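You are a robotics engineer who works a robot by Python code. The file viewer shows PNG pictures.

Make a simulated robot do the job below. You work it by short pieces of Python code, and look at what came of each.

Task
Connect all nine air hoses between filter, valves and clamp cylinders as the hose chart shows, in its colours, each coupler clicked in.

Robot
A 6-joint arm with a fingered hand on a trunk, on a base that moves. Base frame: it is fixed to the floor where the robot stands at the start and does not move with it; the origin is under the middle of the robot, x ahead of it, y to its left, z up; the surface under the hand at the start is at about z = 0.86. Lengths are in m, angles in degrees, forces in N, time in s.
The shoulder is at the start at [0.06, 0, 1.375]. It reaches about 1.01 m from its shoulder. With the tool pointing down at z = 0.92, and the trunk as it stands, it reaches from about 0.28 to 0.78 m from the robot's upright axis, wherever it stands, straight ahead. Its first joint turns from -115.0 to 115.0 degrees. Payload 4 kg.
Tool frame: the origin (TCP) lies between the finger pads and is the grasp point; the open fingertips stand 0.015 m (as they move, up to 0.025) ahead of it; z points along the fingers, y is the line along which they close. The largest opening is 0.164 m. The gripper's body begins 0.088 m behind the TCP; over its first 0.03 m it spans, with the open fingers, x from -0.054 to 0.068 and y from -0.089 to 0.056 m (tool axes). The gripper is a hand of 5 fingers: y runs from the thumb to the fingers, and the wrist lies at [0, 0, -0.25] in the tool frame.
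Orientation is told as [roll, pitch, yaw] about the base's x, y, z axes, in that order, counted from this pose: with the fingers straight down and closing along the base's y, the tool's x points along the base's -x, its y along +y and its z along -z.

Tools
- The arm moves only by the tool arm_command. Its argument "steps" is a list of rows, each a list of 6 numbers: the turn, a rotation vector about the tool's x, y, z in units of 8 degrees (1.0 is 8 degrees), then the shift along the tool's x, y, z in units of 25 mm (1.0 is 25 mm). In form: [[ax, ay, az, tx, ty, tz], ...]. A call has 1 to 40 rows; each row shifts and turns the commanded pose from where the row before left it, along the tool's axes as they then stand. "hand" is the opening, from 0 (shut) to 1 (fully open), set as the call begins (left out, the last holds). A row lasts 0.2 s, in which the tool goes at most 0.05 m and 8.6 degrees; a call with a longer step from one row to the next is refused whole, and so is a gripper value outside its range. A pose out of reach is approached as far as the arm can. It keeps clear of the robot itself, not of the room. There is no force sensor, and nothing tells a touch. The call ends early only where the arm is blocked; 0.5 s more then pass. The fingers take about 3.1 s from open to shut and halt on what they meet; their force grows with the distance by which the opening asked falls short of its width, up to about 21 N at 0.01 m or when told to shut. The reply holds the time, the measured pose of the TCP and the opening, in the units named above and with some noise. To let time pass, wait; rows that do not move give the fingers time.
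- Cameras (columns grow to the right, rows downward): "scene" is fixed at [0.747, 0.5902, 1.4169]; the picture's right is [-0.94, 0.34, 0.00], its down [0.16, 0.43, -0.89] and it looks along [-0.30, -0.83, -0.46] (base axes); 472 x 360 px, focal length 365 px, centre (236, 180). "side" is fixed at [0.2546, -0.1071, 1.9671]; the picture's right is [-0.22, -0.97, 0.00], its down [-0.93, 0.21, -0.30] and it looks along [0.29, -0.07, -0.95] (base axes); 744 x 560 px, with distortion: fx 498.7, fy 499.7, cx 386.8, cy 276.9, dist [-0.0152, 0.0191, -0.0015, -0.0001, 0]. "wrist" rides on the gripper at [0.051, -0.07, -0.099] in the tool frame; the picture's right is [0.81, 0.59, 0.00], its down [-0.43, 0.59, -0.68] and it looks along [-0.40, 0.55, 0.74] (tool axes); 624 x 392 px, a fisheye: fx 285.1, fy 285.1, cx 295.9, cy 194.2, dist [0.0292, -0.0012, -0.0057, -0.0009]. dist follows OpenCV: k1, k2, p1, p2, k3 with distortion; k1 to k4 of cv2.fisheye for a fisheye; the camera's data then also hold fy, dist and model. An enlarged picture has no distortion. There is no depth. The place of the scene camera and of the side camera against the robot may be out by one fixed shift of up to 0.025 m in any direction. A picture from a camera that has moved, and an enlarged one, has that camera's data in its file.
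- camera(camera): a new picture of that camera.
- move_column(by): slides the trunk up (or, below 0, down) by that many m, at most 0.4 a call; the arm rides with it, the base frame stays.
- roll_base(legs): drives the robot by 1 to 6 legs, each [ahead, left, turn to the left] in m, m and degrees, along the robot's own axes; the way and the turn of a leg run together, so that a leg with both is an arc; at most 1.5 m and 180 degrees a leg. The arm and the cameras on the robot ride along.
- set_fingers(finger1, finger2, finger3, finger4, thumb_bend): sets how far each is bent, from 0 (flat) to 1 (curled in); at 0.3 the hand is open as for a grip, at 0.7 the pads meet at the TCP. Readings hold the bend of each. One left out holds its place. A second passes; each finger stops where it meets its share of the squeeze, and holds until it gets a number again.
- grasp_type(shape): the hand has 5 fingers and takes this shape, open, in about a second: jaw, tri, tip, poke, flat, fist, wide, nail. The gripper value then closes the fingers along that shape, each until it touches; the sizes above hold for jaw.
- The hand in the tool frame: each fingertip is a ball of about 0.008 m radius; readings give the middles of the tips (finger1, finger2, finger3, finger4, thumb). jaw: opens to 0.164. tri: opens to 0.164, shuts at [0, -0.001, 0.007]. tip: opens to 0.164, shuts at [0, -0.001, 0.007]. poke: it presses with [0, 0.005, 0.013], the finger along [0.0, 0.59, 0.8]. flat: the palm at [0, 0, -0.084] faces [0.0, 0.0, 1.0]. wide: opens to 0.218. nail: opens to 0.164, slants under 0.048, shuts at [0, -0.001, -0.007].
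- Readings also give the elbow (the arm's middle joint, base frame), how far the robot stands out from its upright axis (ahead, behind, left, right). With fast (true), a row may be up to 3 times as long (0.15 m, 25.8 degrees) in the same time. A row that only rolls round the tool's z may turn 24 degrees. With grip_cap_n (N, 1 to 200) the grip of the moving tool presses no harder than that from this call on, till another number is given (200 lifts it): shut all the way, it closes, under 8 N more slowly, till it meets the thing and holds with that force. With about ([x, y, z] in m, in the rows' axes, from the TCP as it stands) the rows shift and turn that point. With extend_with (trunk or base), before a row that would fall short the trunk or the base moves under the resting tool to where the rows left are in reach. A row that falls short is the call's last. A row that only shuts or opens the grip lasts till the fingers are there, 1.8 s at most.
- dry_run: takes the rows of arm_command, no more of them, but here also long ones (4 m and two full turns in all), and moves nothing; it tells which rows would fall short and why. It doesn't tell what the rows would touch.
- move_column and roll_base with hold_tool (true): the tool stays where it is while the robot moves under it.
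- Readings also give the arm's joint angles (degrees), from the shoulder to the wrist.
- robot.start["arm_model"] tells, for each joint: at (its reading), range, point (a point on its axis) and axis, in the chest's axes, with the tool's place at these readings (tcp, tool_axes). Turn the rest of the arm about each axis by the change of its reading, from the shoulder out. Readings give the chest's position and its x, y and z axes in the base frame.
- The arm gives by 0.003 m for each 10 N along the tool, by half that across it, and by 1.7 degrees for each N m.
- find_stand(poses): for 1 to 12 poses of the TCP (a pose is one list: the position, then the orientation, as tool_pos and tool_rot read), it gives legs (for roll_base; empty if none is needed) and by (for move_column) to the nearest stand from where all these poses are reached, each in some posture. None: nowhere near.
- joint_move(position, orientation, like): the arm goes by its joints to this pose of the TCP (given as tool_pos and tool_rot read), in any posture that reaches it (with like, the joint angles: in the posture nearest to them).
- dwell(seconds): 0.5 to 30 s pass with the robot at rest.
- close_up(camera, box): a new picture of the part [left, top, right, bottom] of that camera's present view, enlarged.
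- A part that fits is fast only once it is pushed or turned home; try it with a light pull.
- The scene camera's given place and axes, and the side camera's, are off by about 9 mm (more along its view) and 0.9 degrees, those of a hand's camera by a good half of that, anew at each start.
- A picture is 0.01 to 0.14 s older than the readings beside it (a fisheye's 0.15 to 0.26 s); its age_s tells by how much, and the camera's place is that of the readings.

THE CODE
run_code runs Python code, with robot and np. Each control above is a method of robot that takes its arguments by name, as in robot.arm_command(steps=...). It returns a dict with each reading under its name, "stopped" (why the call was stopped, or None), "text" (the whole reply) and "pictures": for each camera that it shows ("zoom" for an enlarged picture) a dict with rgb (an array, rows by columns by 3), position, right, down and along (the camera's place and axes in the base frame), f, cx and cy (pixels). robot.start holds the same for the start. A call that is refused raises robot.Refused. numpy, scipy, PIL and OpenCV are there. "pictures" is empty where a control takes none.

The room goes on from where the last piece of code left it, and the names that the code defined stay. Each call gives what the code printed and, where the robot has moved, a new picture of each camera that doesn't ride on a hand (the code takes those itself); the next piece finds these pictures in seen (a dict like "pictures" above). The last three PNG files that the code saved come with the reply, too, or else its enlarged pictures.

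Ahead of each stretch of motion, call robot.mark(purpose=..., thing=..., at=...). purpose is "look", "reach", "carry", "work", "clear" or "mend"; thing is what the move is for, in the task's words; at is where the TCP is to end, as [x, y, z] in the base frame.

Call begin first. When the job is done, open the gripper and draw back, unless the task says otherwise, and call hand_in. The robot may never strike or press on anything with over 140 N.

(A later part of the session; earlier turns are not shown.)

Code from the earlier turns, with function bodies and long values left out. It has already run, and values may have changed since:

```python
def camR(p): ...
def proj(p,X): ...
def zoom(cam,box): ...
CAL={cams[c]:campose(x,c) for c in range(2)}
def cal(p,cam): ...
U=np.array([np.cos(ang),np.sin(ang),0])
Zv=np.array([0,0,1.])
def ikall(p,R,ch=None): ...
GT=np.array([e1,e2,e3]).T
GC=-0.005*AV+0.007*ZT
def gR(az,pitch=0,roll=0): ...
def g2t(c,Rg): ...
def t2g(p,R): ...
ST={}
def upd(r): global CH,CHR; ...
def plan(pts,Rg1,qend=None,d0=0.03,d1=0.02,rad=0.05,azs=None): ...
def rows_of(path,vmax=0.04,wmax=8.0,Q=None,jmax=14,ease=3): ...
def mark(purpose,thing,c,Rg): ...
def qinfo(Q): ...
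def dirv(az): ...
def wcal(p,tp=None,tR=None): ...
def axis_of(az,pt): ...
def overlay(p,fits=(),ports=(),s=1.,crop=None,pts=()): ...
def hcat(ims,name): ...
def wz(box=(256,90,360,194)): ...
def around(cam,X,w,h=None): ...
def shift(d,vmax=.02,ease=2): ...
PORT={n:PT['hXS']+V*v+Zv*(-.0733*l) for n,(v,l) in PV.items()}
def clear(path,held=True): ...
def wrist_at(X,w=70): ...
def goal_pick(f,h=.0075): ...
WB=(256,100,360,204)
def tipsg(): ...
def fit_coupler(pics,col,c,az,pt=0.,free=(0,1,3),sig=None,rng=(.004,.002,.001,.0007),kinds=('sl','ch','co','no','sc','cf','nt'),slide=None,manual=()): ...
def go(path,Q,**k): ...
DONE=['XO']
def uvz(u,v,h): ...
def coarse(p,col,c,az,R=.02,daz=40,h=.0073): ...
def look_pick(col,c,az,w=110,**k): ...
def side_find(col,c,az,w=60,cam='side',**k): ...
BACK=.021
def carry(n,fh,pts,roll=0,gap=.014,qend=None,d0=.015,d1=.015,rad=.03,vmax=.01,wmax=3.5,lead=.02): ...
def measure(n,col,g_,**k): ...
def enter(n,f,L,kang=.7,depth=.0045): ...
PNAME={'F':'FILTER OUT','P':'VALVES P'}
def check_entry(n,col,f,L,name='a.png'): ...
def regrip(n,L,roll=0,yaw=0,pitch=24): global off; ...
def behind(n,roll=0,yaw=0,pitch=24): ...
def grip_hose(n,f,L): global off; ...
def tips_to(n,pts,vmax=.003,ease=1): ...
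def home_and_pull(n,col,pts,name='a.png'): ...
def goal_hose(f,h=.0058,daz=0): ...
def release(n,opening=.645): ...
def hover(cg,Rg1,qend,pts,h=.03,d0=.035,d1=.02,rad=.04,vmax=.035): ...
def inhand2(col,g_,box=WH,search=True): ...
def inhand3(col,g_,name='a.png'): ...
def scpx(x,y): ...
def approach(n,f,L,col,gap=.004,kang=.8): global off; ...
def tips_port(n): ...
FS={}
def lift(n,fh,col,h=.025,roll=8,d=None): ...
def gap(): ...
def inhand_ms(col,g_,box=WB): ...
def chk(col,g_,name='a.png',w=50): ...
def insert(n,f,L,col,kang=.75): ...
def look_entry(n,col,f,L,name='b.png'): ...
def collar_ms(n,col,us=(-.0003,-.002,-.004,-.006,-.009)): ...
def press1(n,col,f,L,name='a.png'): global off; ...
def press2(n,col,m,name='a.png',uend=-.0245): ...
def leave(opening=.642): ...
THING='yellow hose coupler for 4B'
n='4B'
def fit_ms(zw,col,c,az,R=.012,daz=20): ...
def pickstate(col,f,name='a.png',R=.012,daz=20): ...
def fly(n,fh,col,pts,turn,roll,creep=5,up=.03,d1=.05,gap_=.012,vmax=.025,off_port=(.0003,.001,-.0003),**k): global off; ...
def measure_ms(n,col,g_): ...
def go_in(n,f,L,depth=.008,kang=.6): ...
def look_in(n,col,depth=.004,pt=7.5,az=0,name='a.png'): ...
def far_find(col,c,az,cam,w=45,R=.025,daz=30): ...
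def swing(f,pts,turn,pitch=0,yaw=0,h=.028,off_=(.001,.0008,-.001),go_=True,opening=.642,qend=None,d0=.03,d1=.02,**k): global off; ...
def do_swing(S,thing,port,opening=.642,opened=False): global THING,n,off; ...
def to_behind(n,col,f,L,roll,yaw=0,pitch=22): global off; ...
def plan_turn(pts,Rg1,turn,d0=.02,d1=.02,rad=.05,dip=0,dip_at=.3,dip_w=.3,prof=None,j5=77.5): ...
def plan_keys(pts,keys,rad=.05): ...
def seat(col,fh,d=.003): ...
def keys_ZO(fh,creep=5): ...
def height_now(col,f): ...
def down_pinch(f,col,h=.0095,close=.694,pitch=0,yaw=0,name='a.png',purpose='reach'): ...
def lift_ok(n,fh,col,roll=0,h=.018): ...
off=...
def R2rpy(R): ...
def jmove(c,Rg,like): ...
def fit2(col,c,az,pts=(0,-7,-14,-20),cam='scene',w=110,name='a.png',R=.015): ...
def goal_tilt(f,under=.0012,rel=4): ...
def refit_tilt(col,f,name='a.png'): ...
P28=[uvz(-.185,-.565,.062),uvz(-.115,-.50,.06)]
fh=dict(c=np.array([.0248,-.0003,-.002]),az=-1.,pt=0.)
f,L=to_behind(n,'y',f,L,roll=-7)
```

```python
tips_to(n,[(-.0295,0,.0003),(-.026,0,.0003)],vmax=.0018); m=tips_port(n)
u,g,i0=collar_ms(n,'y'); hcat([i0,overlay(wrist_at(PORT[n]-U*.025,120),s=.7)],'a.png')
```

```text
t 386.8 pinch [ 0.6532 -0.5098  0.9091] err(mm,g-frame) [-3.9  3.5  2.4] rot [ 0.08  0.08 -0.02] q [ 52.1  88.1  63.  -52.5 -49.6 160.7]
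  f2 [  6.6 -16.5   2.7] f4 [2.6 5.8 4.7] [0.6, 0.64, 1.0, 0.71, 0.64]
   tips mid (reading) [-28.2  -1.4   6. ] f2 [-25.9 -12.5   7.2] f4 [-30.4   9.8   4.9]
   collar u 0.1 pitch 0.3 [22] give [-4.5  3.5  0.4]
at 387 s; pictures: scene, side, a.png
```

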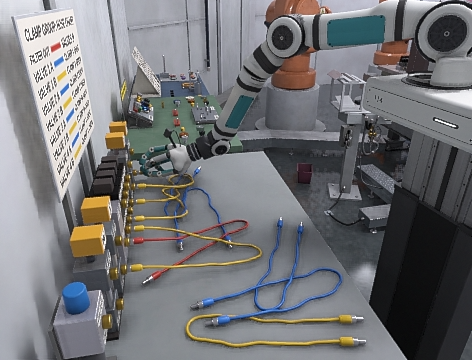

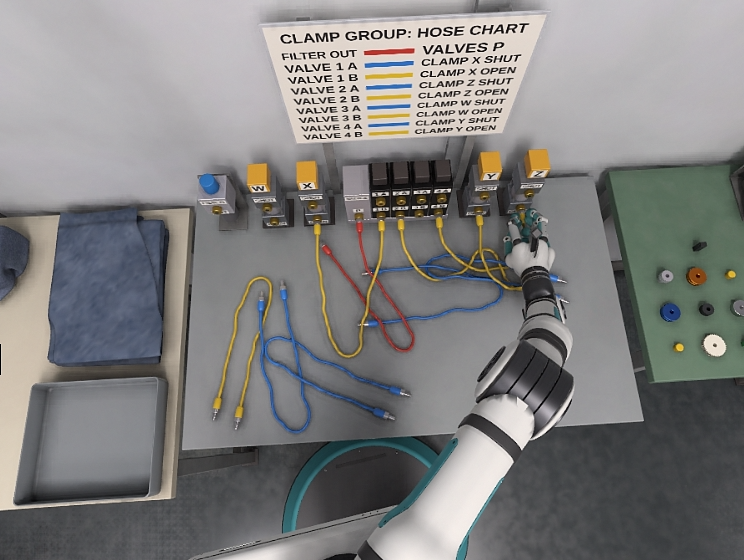

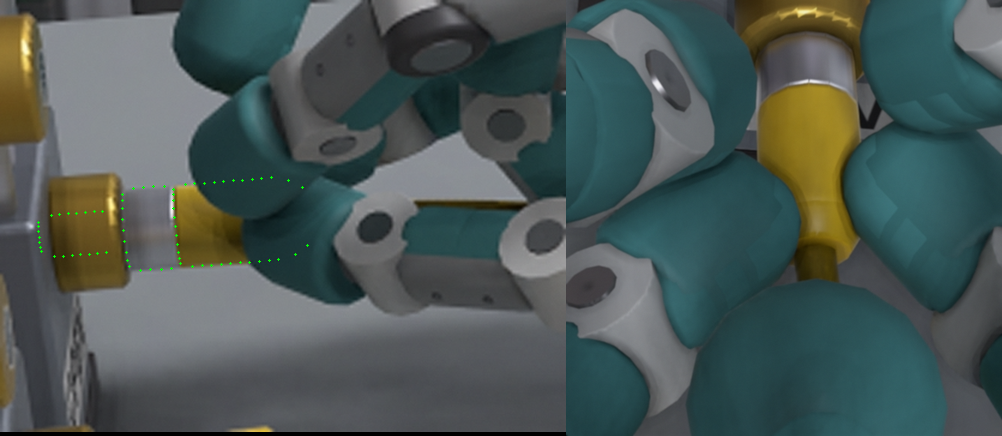

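```python
tips_to(n,[(-.043,0,0)],vmax=.005,ease=2); m=tips_port(n)
u,g,i0=collar_ms(n,'y'); 
def gapview(nm):
    d=np.linalg.norm(PORT[nm]-CAL['scene'][0]); return overlay(around('scene',PORT[nm]-U*.004,365*.04/d),s=1.1)
hcat([i0,gapview('ZO'),gapview('YO')],'a.png'); print(collar_ms('YO','y',us=(0,))[0])
```

```text
t 388.5 pinch [ 0.6408 -0.5114  0.9074] err(mm,g-frame) [ 0.1  0.1 -1.1] rot [-0.09  0.14 -0.13] q [ 53.   87.   65.8 -52.  -51.1 159. ]
  f2 [ 5.1 -7.7  9. ] f4 [2.3 8.8 2. ] [0.6, 0.71, 1.0, 0.69, 0.64]
   tips mid (reading) [-41.6   1.1   4.9] f2 [-41.7  -6.6   9.7] f4 [-41.6   8.9   0.2]
   collar u -0.3 pitch -0.2 [28] give [ 0.5  0.  -1. ]
   collar u 0.4 pitch 0.0 [30] give [ 0.5  0.  -1. ]
0.00040549682043974894
at 388 s; pictures: scene, side, a.png
```

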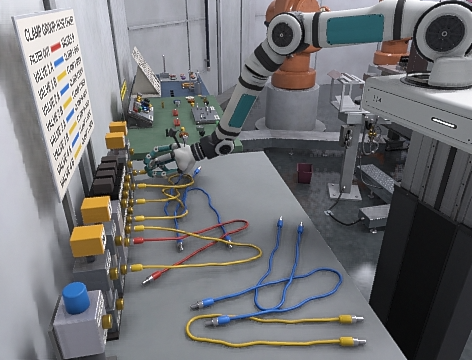

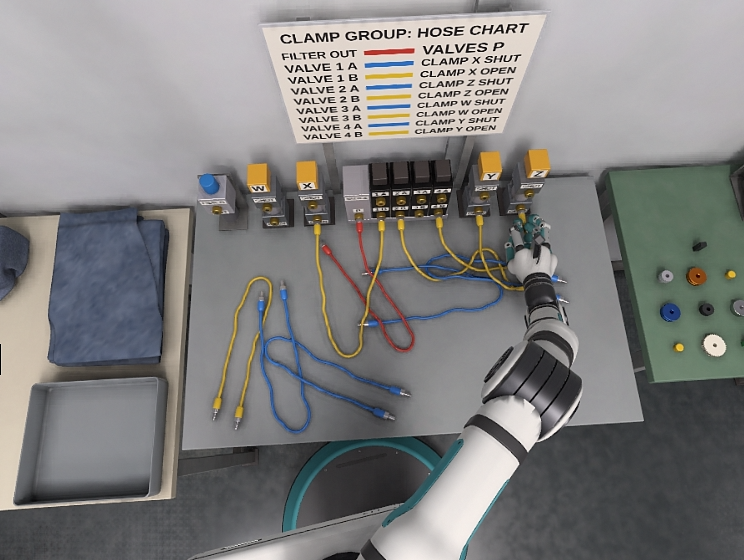

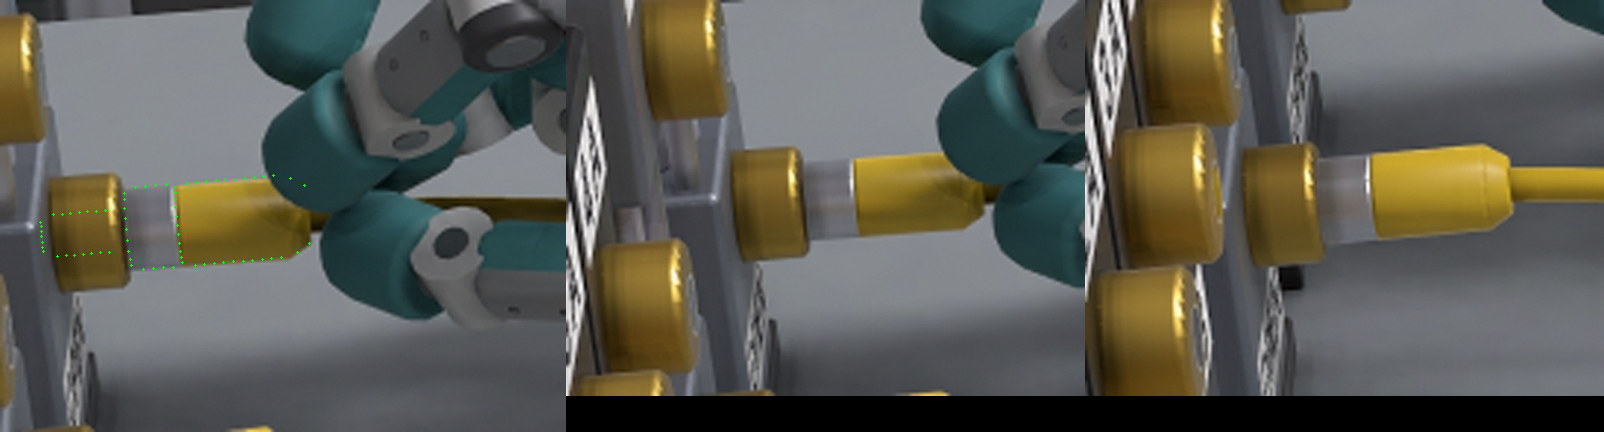

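```python
def repress(n,col,z0=0,v0=0,uend=-.0245):
    robot.mark(purpose='work',thing=THING+', into '+PNAME[n],at=[float(v) for v in ST['cp']+U*.015])
    upd(robot.set_fingers(finger2=.665,finger4=.665)); tips_to(n,[(-.0412,v0,z0-.0003)],vmax=.004); tips_port(n)
    upd(robot.set_fingers(finger2=.70,finger4=.70)); tips_port(n)
    tips_to(n,[(-.036,v0,z0),(-.030,v0,z0+.0008)],vmax=.003); m=tips_port(n); u,g,i0=collar_ms(n,col); hcat([i0,overlay(wrist_at(PORT[n]-U*.025,120),s=.7)],'a.png'); return m
m=repress(n,'y')
```

```text
t 390.0 pinch [ 0.6419 -0.5123  0.9076] err(mm,g-frame) [-0.3 -0.6 -0.4] rot [ 0.01  0.17 -0.16] q [ 52.9  87.3  65.2 -52.1 -50.9 159.2]
  f2 [ -0.5 -16.3   1. ] f4 [ 0.  14.7  0.5] [0.6, 0.66, 1.0, 0.66, 0.64]
   tips mid (reading) [-42.3  -1.6  -0.4] f2 [-42.7 -17.    1.6] f4 [-41.9  13.7  -2.4]
   tips mid (reading) [-40.5  -1.4  -0.2] f2 [-40.6 -11.2   1. ] f4 [-40.4   8.4  -1.3]
t 392.0 pinch [ 0.6462 -0.5146  0.9072] err(mm,g-frame) [-7.  -2.   0.4] rot [-0.19  0.51 -0.43] q [ 52.5  87.7  64.  -52.2 -49.8 160.1]
  f2 [  1.9 -10.3   0.1] f4 [0.7 8.  0.9] [0.6, 0.68, 1.0, 0.69, 0.64]
   tips mid (reading) [-36.2  -3.6  -0.4] f2 [-35.6 -12.7   0.5] f4 [-36.8   5.5  -1.4]
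   collar u -0.3 pitch 0.2 [25] give [-6.7 -2.2 -1.9]
at 392 s; pictures: scene, side, a.png
```

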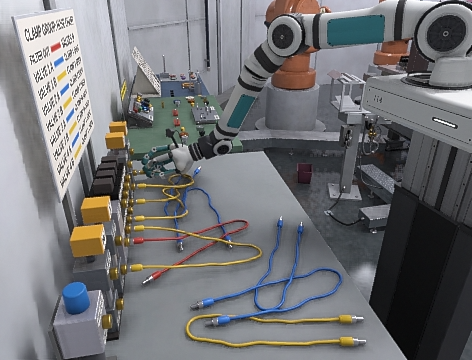

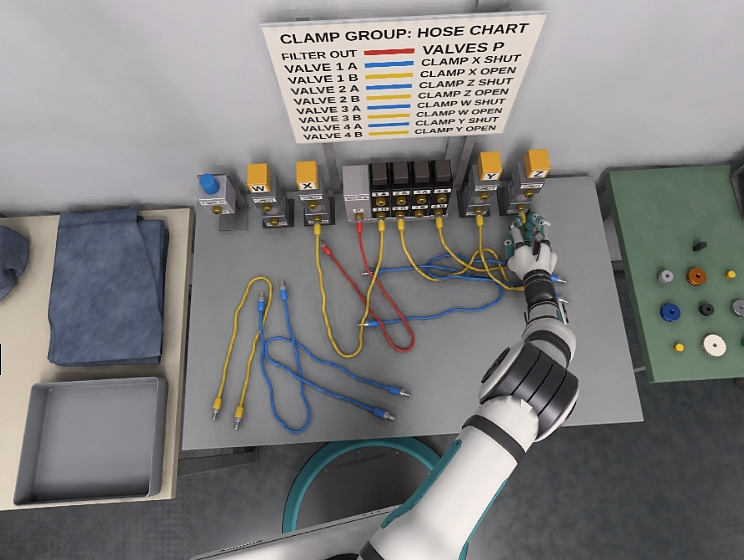

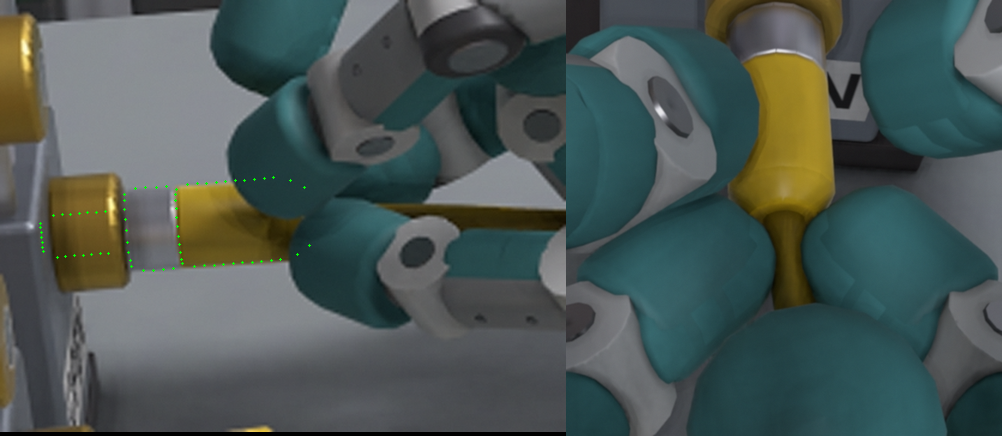

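```python
tips_to(n,[(-.0235,.0013,.0014)],vmax=.0022); m=tips_port(n)
u,g,i0=collar_ms(n,'y'); hcat([i0,overlay(wrist_at(PORT[n]-U*.025,120),s=.7),gapview(n)],'a.png')
```

```text
t 393.1 pinch [ 0.6481 -0.5121  0.907 ] err(mm,g-frame) [-11.9  -0.5   1.6] rot [ 0.04  0.8  -0.47] q [ 52.2  87.8  63.7 -52.1 -49.3 160.4]
  f2 [ 2.5 -9.8  3.5] f4 [2.2 7.7 3.5] [0.6, 0.68, 1.0, 0.7, 0.64]
   tips mid (reading) [-34.9  -0.2   2.5] f2 [-34.8  -8.9   3.6] f4 [-35.    8.4   1.4]
   collar u -0.0 pitch -0.9 [25] give [-11.7  -0.8  -2.7]
at 393 s; pictures: scene, side, a.png
```

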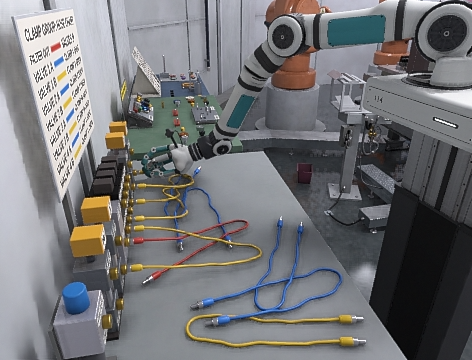

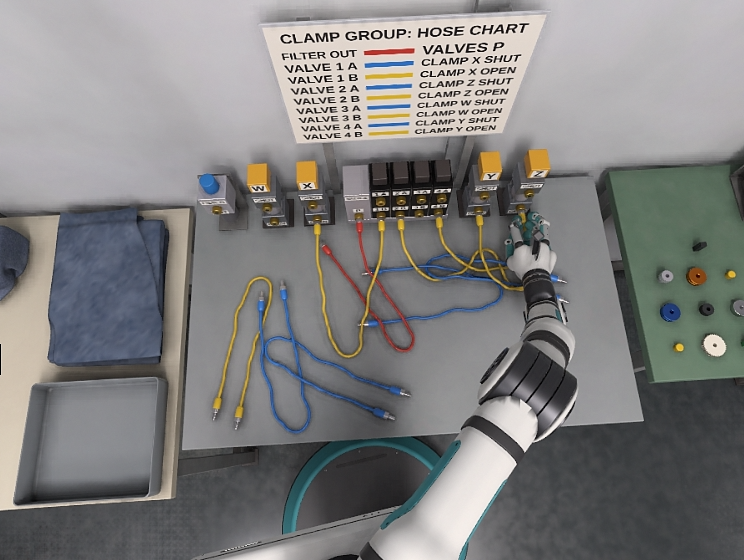

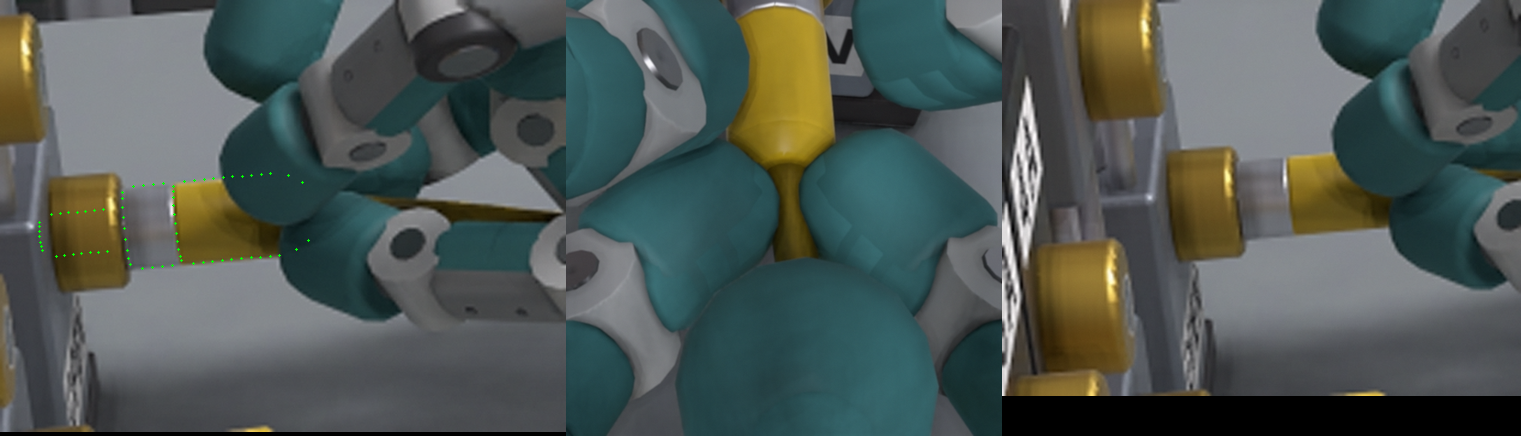

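```python
from scipy.ndimage import map_coordinates
def depth_prof(nm,col,reps=3):
    """u of the sleeve's front edge and of the boss's front and rear edges, on the side facing the scene camera"""
    out=[]
    for _ in range(reps):
        d=np.linalg.norm(PORT[nm]-CAL['scene'][0]); sc=around('scene',PORT[nm]-U*.002,max(365*.045/d,20)); im=sc['rgb'].astype(float)
        e=np.array(sc['position'])-PORT[nm]; e-=U*(e@U); e/=np.linalg.norm(e); t=np.cross(U,e)
        def prof(r,us,angs):
            P=np.array([PORT[nm]+U*u+r*(e*np.cos(a)+t*np.sin(a)) for a in angs for u in us]); px=proj(sc,P)
            return np.stack([map_coordinates(im[...,k],[px[:,1],px[:,0]],order=1) for k in range(3)],-1).reshape(len(angs),len(us),3).mean(0)
        sg=np.sign(t[2]); angs=-sg*np.radians([5,15,25,35,45])
        sat=lambda c:(c.max(1)-c.min(1))/(c.max(1)+10)
        def cross(us,y):
            lo,hi=np.median(y[:8]),np.median(y[-8:]); m=(lo+hi)/2; k=np.argmax((y-m)*np.sign(hi-lo)>0); return np.interp(m,[y[k-1],y[k]][::int(np.sign(hi-lo))],[us[k-1],us[k]][::int(np.sign(hi-lo))])
        us=np.arange(-.0135,-.005,.0001); a=cross(us,sat(prof(.0074,us,angs)))
        us=np.arange(-.004,.004,.0001); b=cross(us,sat(prof(.0095,us,angs)))
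        out.append((a*1000,b*1000))
    a,b=np.mean(out,0); print(nm,'sleeve front %.2f boss front %.2f -> %.2f'%(a,b,b-a),np.round([o[1]-o[0] for o in out],2)); return b-a
tips_to(n,[(-.023,.0013,0.)],vmax=.0012); m=tips_port(n); u,g,i0=collar_ms(n,'y')
for nm in DONE+['ZO']: depth_prof(nm,'y')
hcat([i0,overlay(wrist_at(PORT[n]-U*.025,120),s=.7)],'a.png')
```

```text
t 394.0 pinch [ 0.6494 -0.5129  0.9067] err(mm,g-frame) [-10.7  -1.2   2.3] rot [-0.01  0.63 -0.44] q [ 52.2  88.2  63.2 -52.1 -49.3 160.5]
  f2 [  2.4 -10.4   1.6] f4 [0.8 8.7 2.8] [0.6, 0.69, 1.0, 0.7, 0.64]
   tips mid (reading) [-33.7  -0.8   0.7] f2 [-32.8 -10.3   1.5] f4 [-34.6   8.7  -0.2]
   collar u 0.3 pitch -0.4 [22] give [-10.8  -1.3  -1.6]
XO sleeve front -9.19 boss front -0.29 -> 8.90 [8.9  8.91 8.91]
P sleeve front -9.02 boss front -0.16 -> 8.87 [8.87 8.86 8.87]
1B sleeve front -8.93 boss front -0.14 -> 8.79 [8.79 8.79 8.79]
2B sleeve front -9.06 boss front -0.14 -> 8.92 [8.92 8.91 8.91]
4B sleeve front -9.07 boss front -0.17 -> 8.90 [8.91 8.9  8.9 ]
YO sleeve front -9.04 boss front -0.19 -> 8.85 [8.85 8.85 8.85]
ZO sleeve front -9.16 boss front -0.22 -> 8.94 [8.94 8.94 8.94]
at 394 s; pictures: scene, side, a.png
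```

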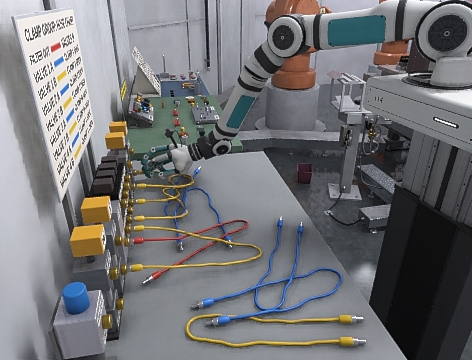

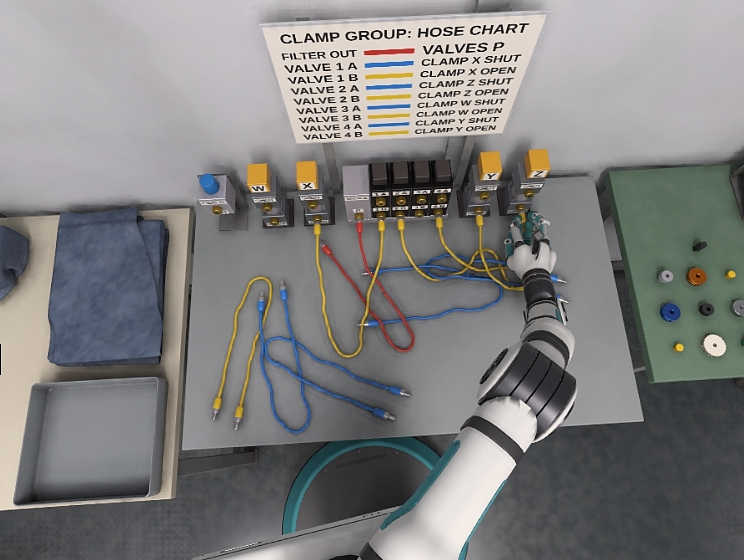

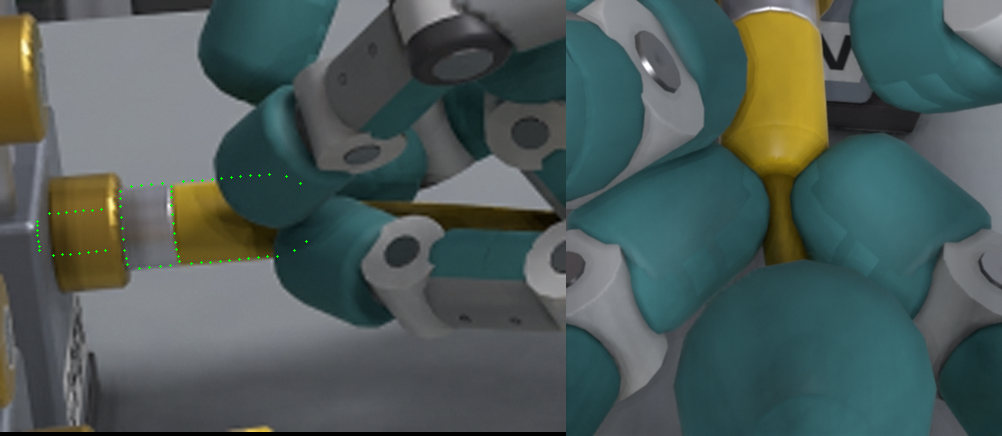

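```python
def pull(n,col):
    robot.mark(purpose='work',thing=THING+', light pull at '+PNAME[n],at=[float(v) for v in ST['cp']-U*.021])
    tips_to(n,[(-.0445,0,0)],vmax=.005,ease=2); tips_port(n); u,g,i1=collar_ms(n,col); d=depth_prof(n,col,1); hcat([i1,overlay(wrist_at(PORT[n]-U*.02,120),s=.7)],'a.png'); return d
pull(n,'y')
```

```text
t 395.8 pinch [ 0.64   -0.5105  0.9083] err(mm,g-frame) [ 1.   0.8 -0.4] rot [-0.09  0.14 -0.13] q [ 53.   87.   65.8 -52.  -51.2 158.9]
  f2 [  3.  -10.9   1.7] f4 [2.  9.  0.5] [0.6, 0.67, 1.0, 0.69, 0.64]
   tips mid (reading) [-42.1  -0.2   1.5] f2 [-41.8 -10.    3.5] f4 [-42.3   9.6  -0.4]
   collar u 0.4 pitch -0.7 [29] give [ 1.   0.8 -0.1]
ZO sleeve front -9.16 boss front -0.24 -> 8.92 [8.92]
at 396 s; pictures: scene, side, a.png
```

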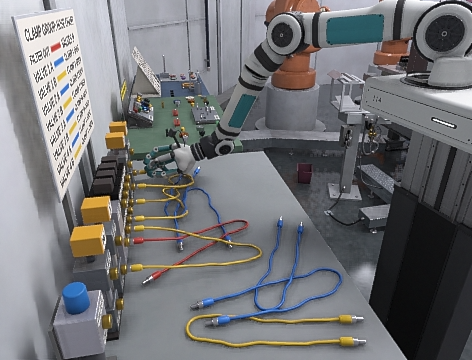

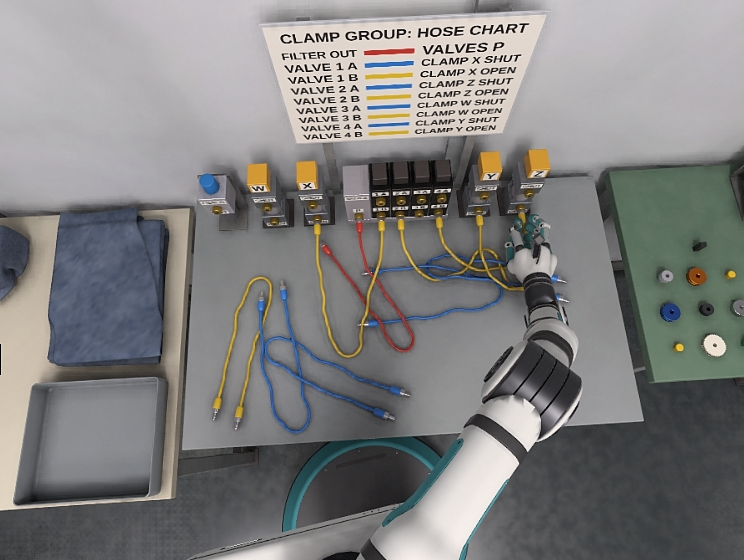

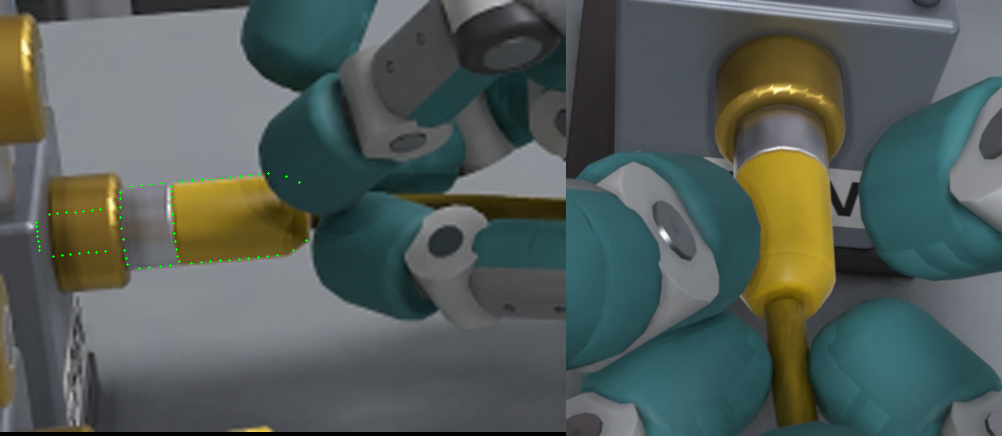

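```python
DONE.append('ZO')
f31,im=far_find('y',FS['y31']['c'],FS['y31']['az'],'side'); print(ikall(*g2t(*goal_pick(f31))))
cc,Rg=t2g(ST['cp'],ST['cR'])
S=swing(f31,[uvz(-.2,-.40,.15),uvz(-.33,-.05,.17),uvz(-.41,.17,.12)],0,qend=[-15,77,85,29,63,-25],d0=.06,d1=.03,off_=(.001,.001,-.0005))
print(len(rows_of(S[0],Q=S[1],vmax=.04,wmax=8)))
```

```text
y collar uv [-0.4375  0.184 ] az 160.2 [67] 1.0
[(array([-16.,  75.,  86.,  29.,  64., -24.]), True), (array([ -16.,   75.,   86., -151.,  -64.,  156.]), True)]
q min [-16.  29.  66. -52. -54. -24.] max [ 55.  87. 133.  29.  65. 159.] end [-16.  71.  90.  29.  64. -24.] ok True
max u (mm) [ -25.  -72. -137. -180. -203. -234. -250. -237. -207. -191. -183.] worst -25
min h (mm) [ 30.  93. 121. 135. 140. 148. 157. 149. 129. 106.  28.] worst 28
nose pitch [22, 18, 4, -12, -31, -46, -49, -38, -21, -8, 0]
32
at 396 s; pictures: 809_zoom.png
```

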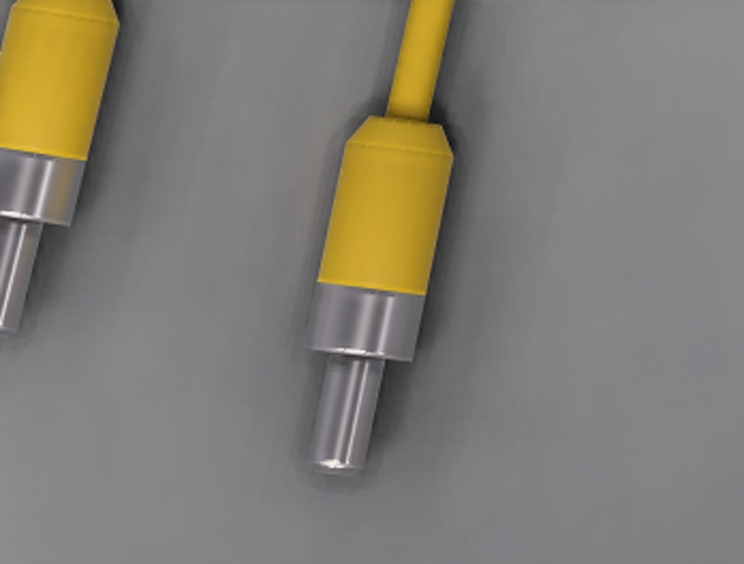

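```python
do_swing(S,'yellow hose coupler for 3B','3B',opening=.644); f=pickstate('y',f31)
hcat([overlay(cal(zoom('side',[330,190,600,393]),'side'),s=1.75)],'b.png')
```

```text
t 405.1 pinch [0.3811 0.2    0.8997] err(mm,g-frame) [-0.8  0.   1.2] rot [ 0.41 -0.16  0.11] q [-15.3  71.7  89.5  28.2  64.  -23.9]
  f2 [ -0.3 -19.2  -0. ] f4 [-1.8 19.2 -0.2] [0.6, 0.64, 1.0, 0.64, 0.64]
y collar uv [-0.435   0.1857] az 160.0 [61] 1.0
pinch goal in hand frame [ -2.2  -2.1 -29. ] daz -0.2 | hand higher than thought: camera 1.8 reading 1.7
at 405 s; pictures: scene, side, a.png, b.png
```

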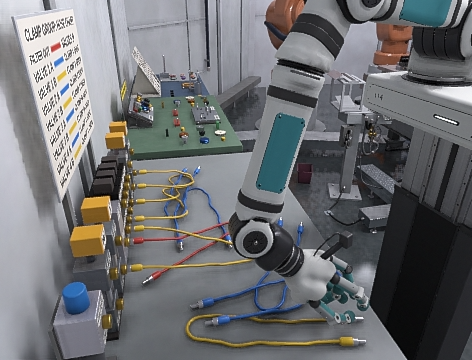

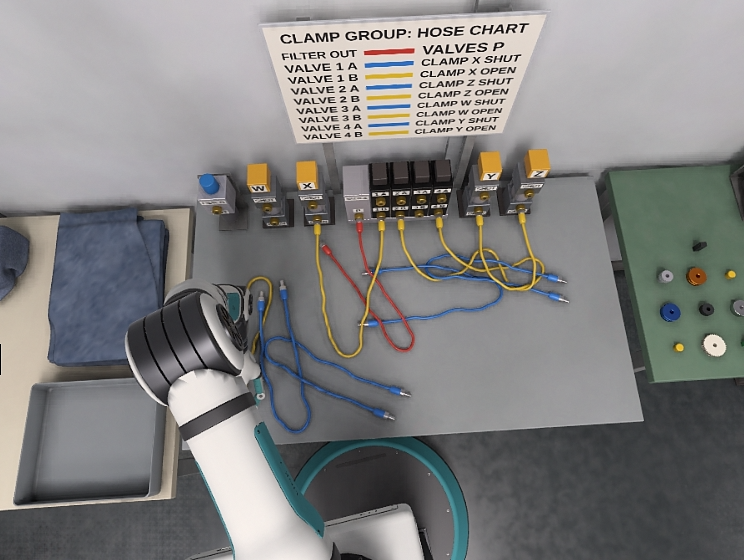

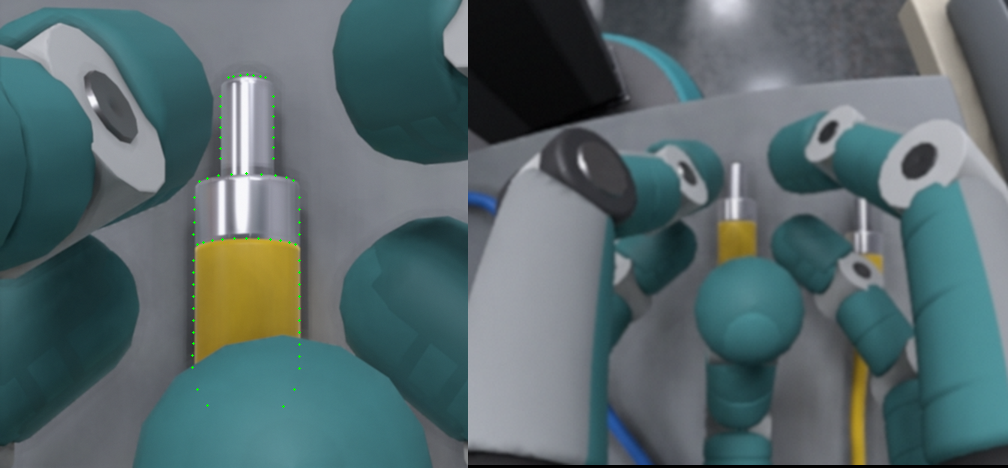

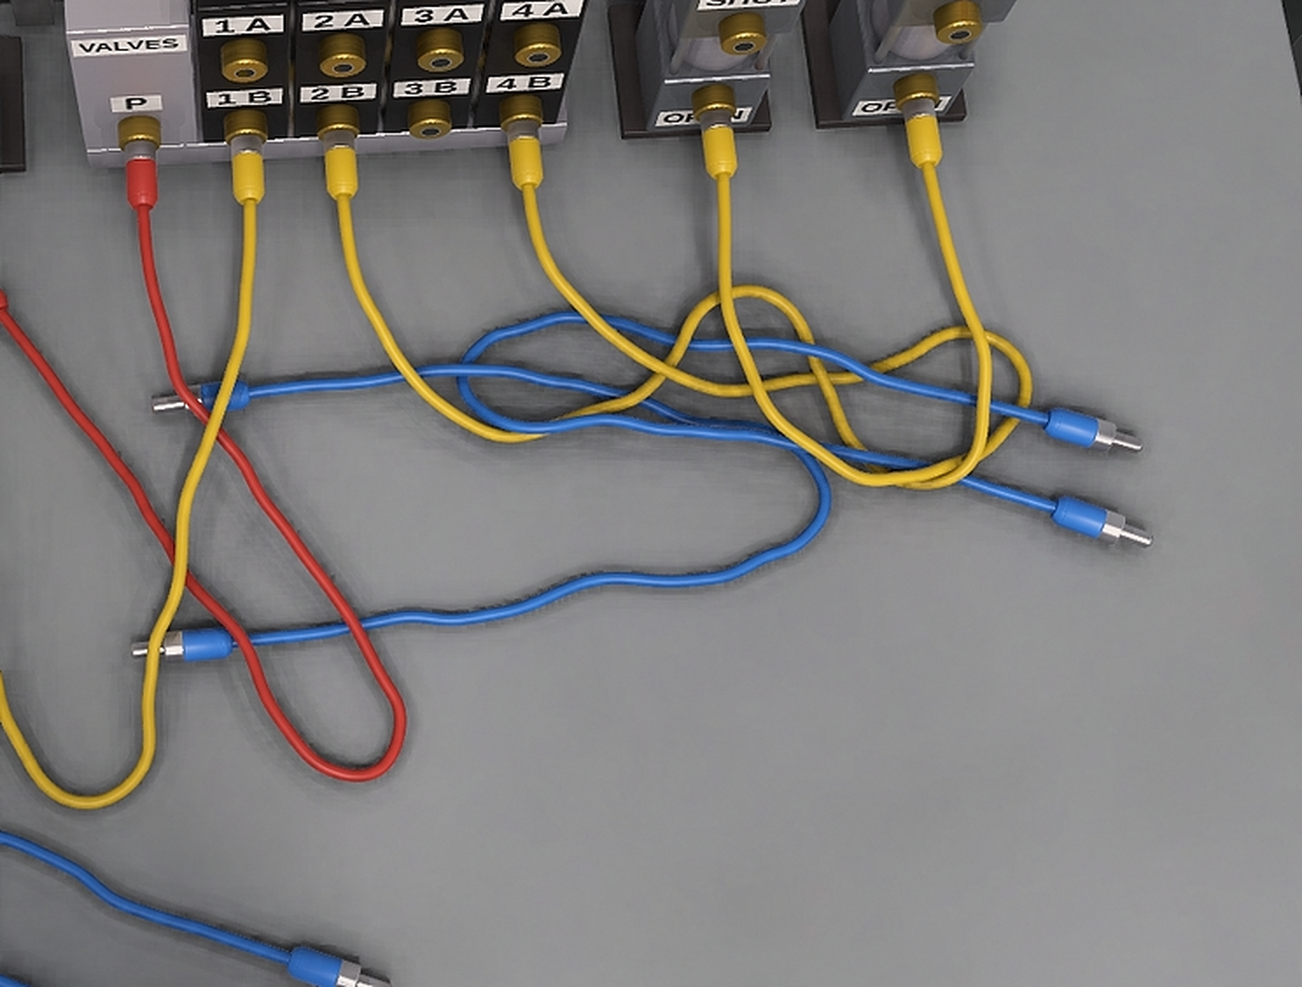

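```python
def down_pinch(f,col,h=.0099,close=.696,pitch=0,yaw=0,name='a.png',purpose='reach',want=.0025):
    off[2]+=np.clip(.65*f['dz_cam']+.35*f['dz_read'],-.0025,.0025); t0=(ST['tips']-GC)@GT
    cg,Rg1=goal_pick(f,h=h); Rg1=Rg1@gR(yaw,pitch); mark(purpose,THING,cg,Rg1)
    path,Q=plan([cg-off+Zv*.013,cg-off],Rg1,d0=0,d1=.009,rad=.004); r=go(path,Q,vmax=.008,wmax=4); tipsg()
    o,g,d=height_now(col,f); t1=(ST['tips']-GC)@GT; up=(t1-t0)[[1,3],2]; print('  tips pushed up by',np.round(up*1000,1))
    dz=0
    if g['n'][0]>30 and abs(o-want)>.0008: dz=np.clip(want-o,-.0015,.002)
    if up.max()>.0007: dz=max(dz,min(up.max(),.0015)*.7) if o<want+.0008 else 0
    dxy=np.array([d[0],d[1],0]) if g['n'][0]>30 and (abs(d[1])>.0015 or abs(d[0])>.003) else np.zeros(3)
    if dz or dxy.any(): shift(Rg1@dxy+Zv*dz,vmax=.004,ease=1)
    upd(robot.set_fingers(finger2=close,finger4=close))
    a=Rg1.T@dirv(f['az'])
    return chk(col,dict(c=a*(BACK+.002)-Zv*.002,az=np.degrees(np.arctan2(a[1],a[0])),pt=np.degrees(np.arcsin(a[2]))),name)
def inhand_ms(col,g_,box=WB):
    z_=wz(box); zw=wcal(z_,ST['cp']+off,ST['cR']); cc,Rg=t2g(ST['cp']+off,ST['cR'])
    q=dict(zw); q['position']=Rg.T@(np.array(zw['position'])-cc); q['right'],q['down'],q['along']=camR(zw)@Rg
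    best=None; t=(ST['tips']-GC)@GT; m=(t[1]+t[3])/2
    for dx,da,dy in [(0,0,0),(.002,0,0),(-.002,0,0),(0,-6,-.002),(0,6,.002),(.003,-6,-.002),(.003,6,.002),(.005,0,0),(0,-12,-.004),(0,12,.004)]:
        c=g_['c']+np.array([dx,dy,0]); c[1]=m[1]+.021*np.sin(np.radians(g_['az']+da))
        try: f=fit_coupler([q],col,c,g_['az']+da,g_['pt'],free=(0,1,2,3,4),sig=[.004,.004,.0015,8,4])
        except Exception: continue
        s=f['n'][0]*f['inl']-(abs(f['pt']-g_['pt'])>12)*50-max(0,abs(f['c'][2]-g_['c'][2])-.003)*2500
        if best is None or s>best[0]: best=(s,f)
        if s>46: break
    f=best[1]; ax=axis_of(f['az'],f['pt']); k=(f['c']-m)@ax; o=m-(f['c']-ax*k); f['offset']=o[2]
    print('in hand: collar',np.round(f['c']*1000,1),'yaw %.1f pitch %.1f'%(f['az'],f['pt']),f['n'],round(f['inl'],2),'| tips %.1f behind collar, %.1f above axis, gap %.1f'%(k*1000,o[2]*1000,gap())); return f,q
fh=down_pinch(f,'y')
def plan31():
    cc,Rg=t2g(ST['cp'],ST['cR'])
    pts=[uvz(-.465,.165,.04),uvz(-.47,.02,.048),uvz(-.405,-.14,.048),uvz(-.35,-.29,.03),uvz(-.338,-.315,.0125)]
    return plan_turn(pts,gR(-66),+1,d0=.0,d1=.02,prof=([0,.1,.25,.5,1],[0,.15,.5,.85,1]))
path,Q=plan31(); qinfo(Q); clear(path); print(len(rows_of(path,Q=Q,vmax=.028,wmax=7.5)))
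```

```text
t 406.7 pinch [0.3849 0.2016 0.8694] err(mm,g-frame) [-1.7 -0.7 -0.2] rot [ 0.32 -0.2   0.36] q [-15.4  76.4  84.9  28.3  63.9 -24. ]
  f2 [ -1.  -18.6   0.2] f4 [-1.8 19.2 -0.2] [0.6, 0.64, 1.0, 0.64, 0.64]
  pinch over axis 2.9 [2.8 2.9] [53] goal in hand [ 1.1 -0. ] open tips z [ 0.2 -0.2]
  tips pushed up by [0.2 0. ]
in hand: collar [23.2 -4.4 -0.9] yaw -5.5 pitch -0.9 [48] 0.96 | tips 21.6 behind collar, 1.6 above axis, gap 26.6
  f2 [  1.1 -16.2   0.6] f4 [ 2.3 10.3  1.6] [0.6, 0.65, 1.0, 0.68, 0.64]
turn 134 length 0.56 dip 0.0
q min [ -35.   64.   86. -149.   43.  -39.] max [ 29.  76. 133.  29.  64. -11.] end [  29.   71.  125. -149.   61.  -25.] ok True
max u (mm) [-181. -219. -275. -343. -394. -387. -370. -353. -334. -315. -295.] worst -181
min h (mm) [-1. 24. 33. 36. 38. 38. 38. 35. 29. 22.  3.] worst -1
nose pitch [0, 0, 0, 0, 0, 0, 0, 0, 0, 0, 0]
28
at 408 s; pictures: scene, side, a.png
```

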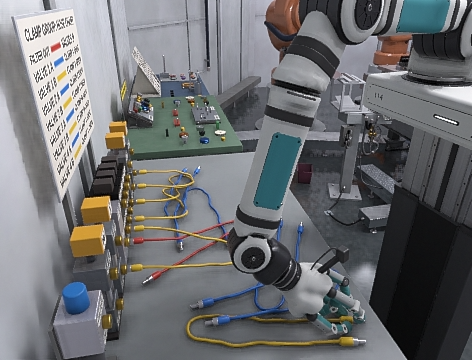

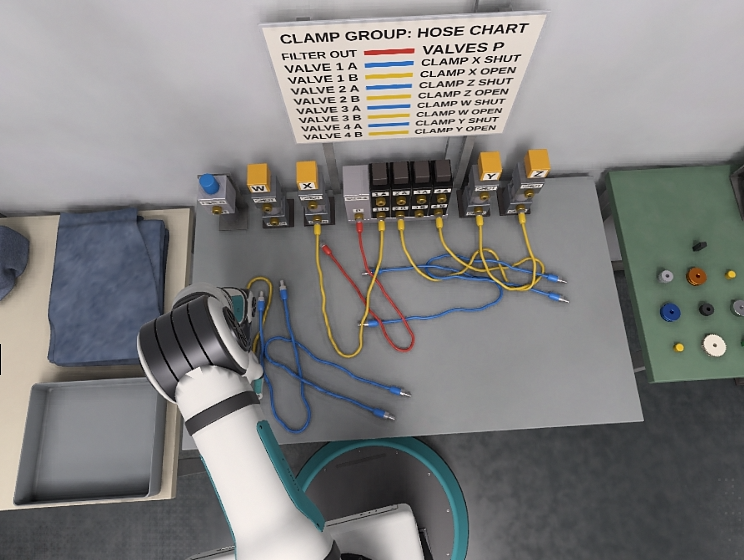

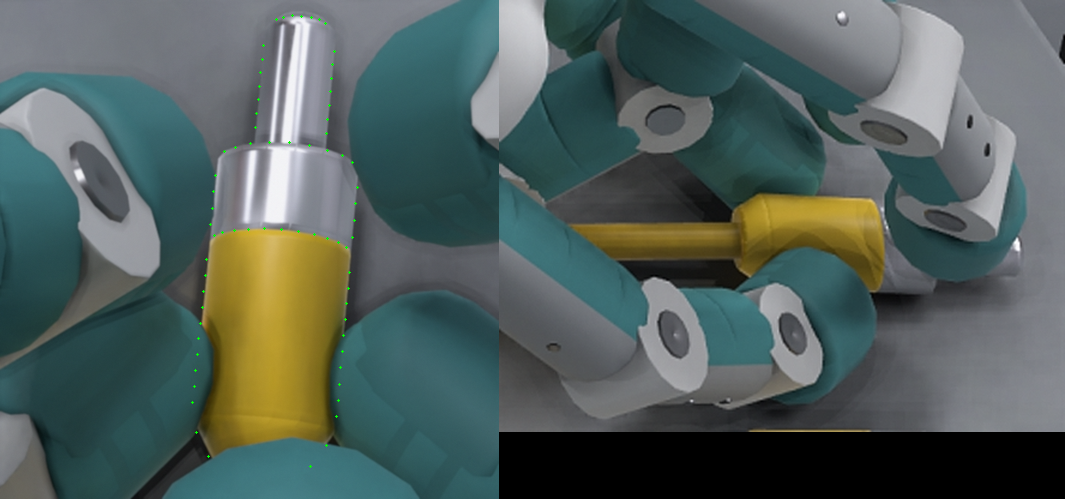

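```python
import inspect, types
names=[k for k,v in globals().items() if isinstance(v,types.FunctionType)]
print(names)
print(n,THING,DONE)
r=robot.camera(camera='side'); 
from PIL import Image
Image.fromarray(r['pictures']['side']['rgb']).resize((1488,1120),Image.LANCZOS).save('/tmp/side.png')
r2=robot.camera(camera='scene'); Image.fromarray(r2['pictures']['scene']['rgb']).resize((1416,1080),Image.LANCZOS).save('/tmp/scene.png')
r3=robot.camera(camera='wrist'); Image.fromarray(r3['pictures']['wrist']['rgb']).resize((1248,784),Image.LANCZOS).save('/tmp/wrist.png')
print(r3['text'])
```

```text
['least_squares', 'camR', 'pix2cam', 'cam2pix', 'ray', 'proj', 'onz', 'tri', 'zoom', 'save', 'mosaic', 'colmask', 'blobs', 'annotate', 'rpy2R', 'R2rpy', 'ortho', 'campose', 'res', 'show', 'cal', 'onfinger', 'T2', 'fk', 'ik', 'wrap', 'ikall', 'gR', 'g2t', 't2g', 'upd', 'sstep', 'curve', 'posik', 'plan', 'rows_of', 'run', 'mark', 'qinfo', 'dirv', 'snapinfo', 'bundle', 'map_coordinates', 'gaussian_filter', 'wcal', 'frame', 'axis_of', 'cmodel', 'chroma', 'prep', 'fit_coupler', 'overlay', 'hcat', 'wz', 'around', 'shift', 'inhand', 'set_panel', 'rad', 'clear', 'standoff', 'fit_port', 'wrist_at', 'newview', 'crop', 'find', 'goal_pick', 'tealedges', 'tipsg', 'look_port', 'boss_pts', 'fit_boss', 'rel_fit', 'show_rel', 'align_pose', 'tie_scene', 'go', 'peek', 'look_in', 'here', 'tips_port', 'collar_u', 'uvz', 'look_pick', 'coarse', 'fit_lying', 'side_find', 'carry', 'measure', 'enter', 'check_entry', 'regrip', 'behind', 'grip_hose', 'tips_to', 'home_and_pull', 'goal_hose', 'release', 'hover', 'inhand2', 'inhand3', 'fn', 'scpx', 'down_pinch', 'chk', 'pickstate', 'approach', 'go_in', 'lift', 'gap', 'inhand_ms', 'plan_turn', 'lift_ok', 'insert', 'look_entry', 'to_behind', 'collar_ms', 'press1',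 'press2', 'leave', 'fit_ms', 'fly', 'measure_ms', 'far_find', 'swing', 'do_swing', 'gaussian_filter1d', 'maximum_filter1d', 'plan_keys', 'seat', 'keys_ZO', 'height_now', 'jmove', 'fit2', 'goal_tilt', 'refit_tilt', 'gapview', 'repress', 'depth_prof', 'pull', 'plan31']
3B yellow hose coupler for 3B ['XO', 'P', '1B', '2B', '4B', 'YO', 'ZO']
taken
at 408 s; pictures: side.png, scene.png, wrist.png
```

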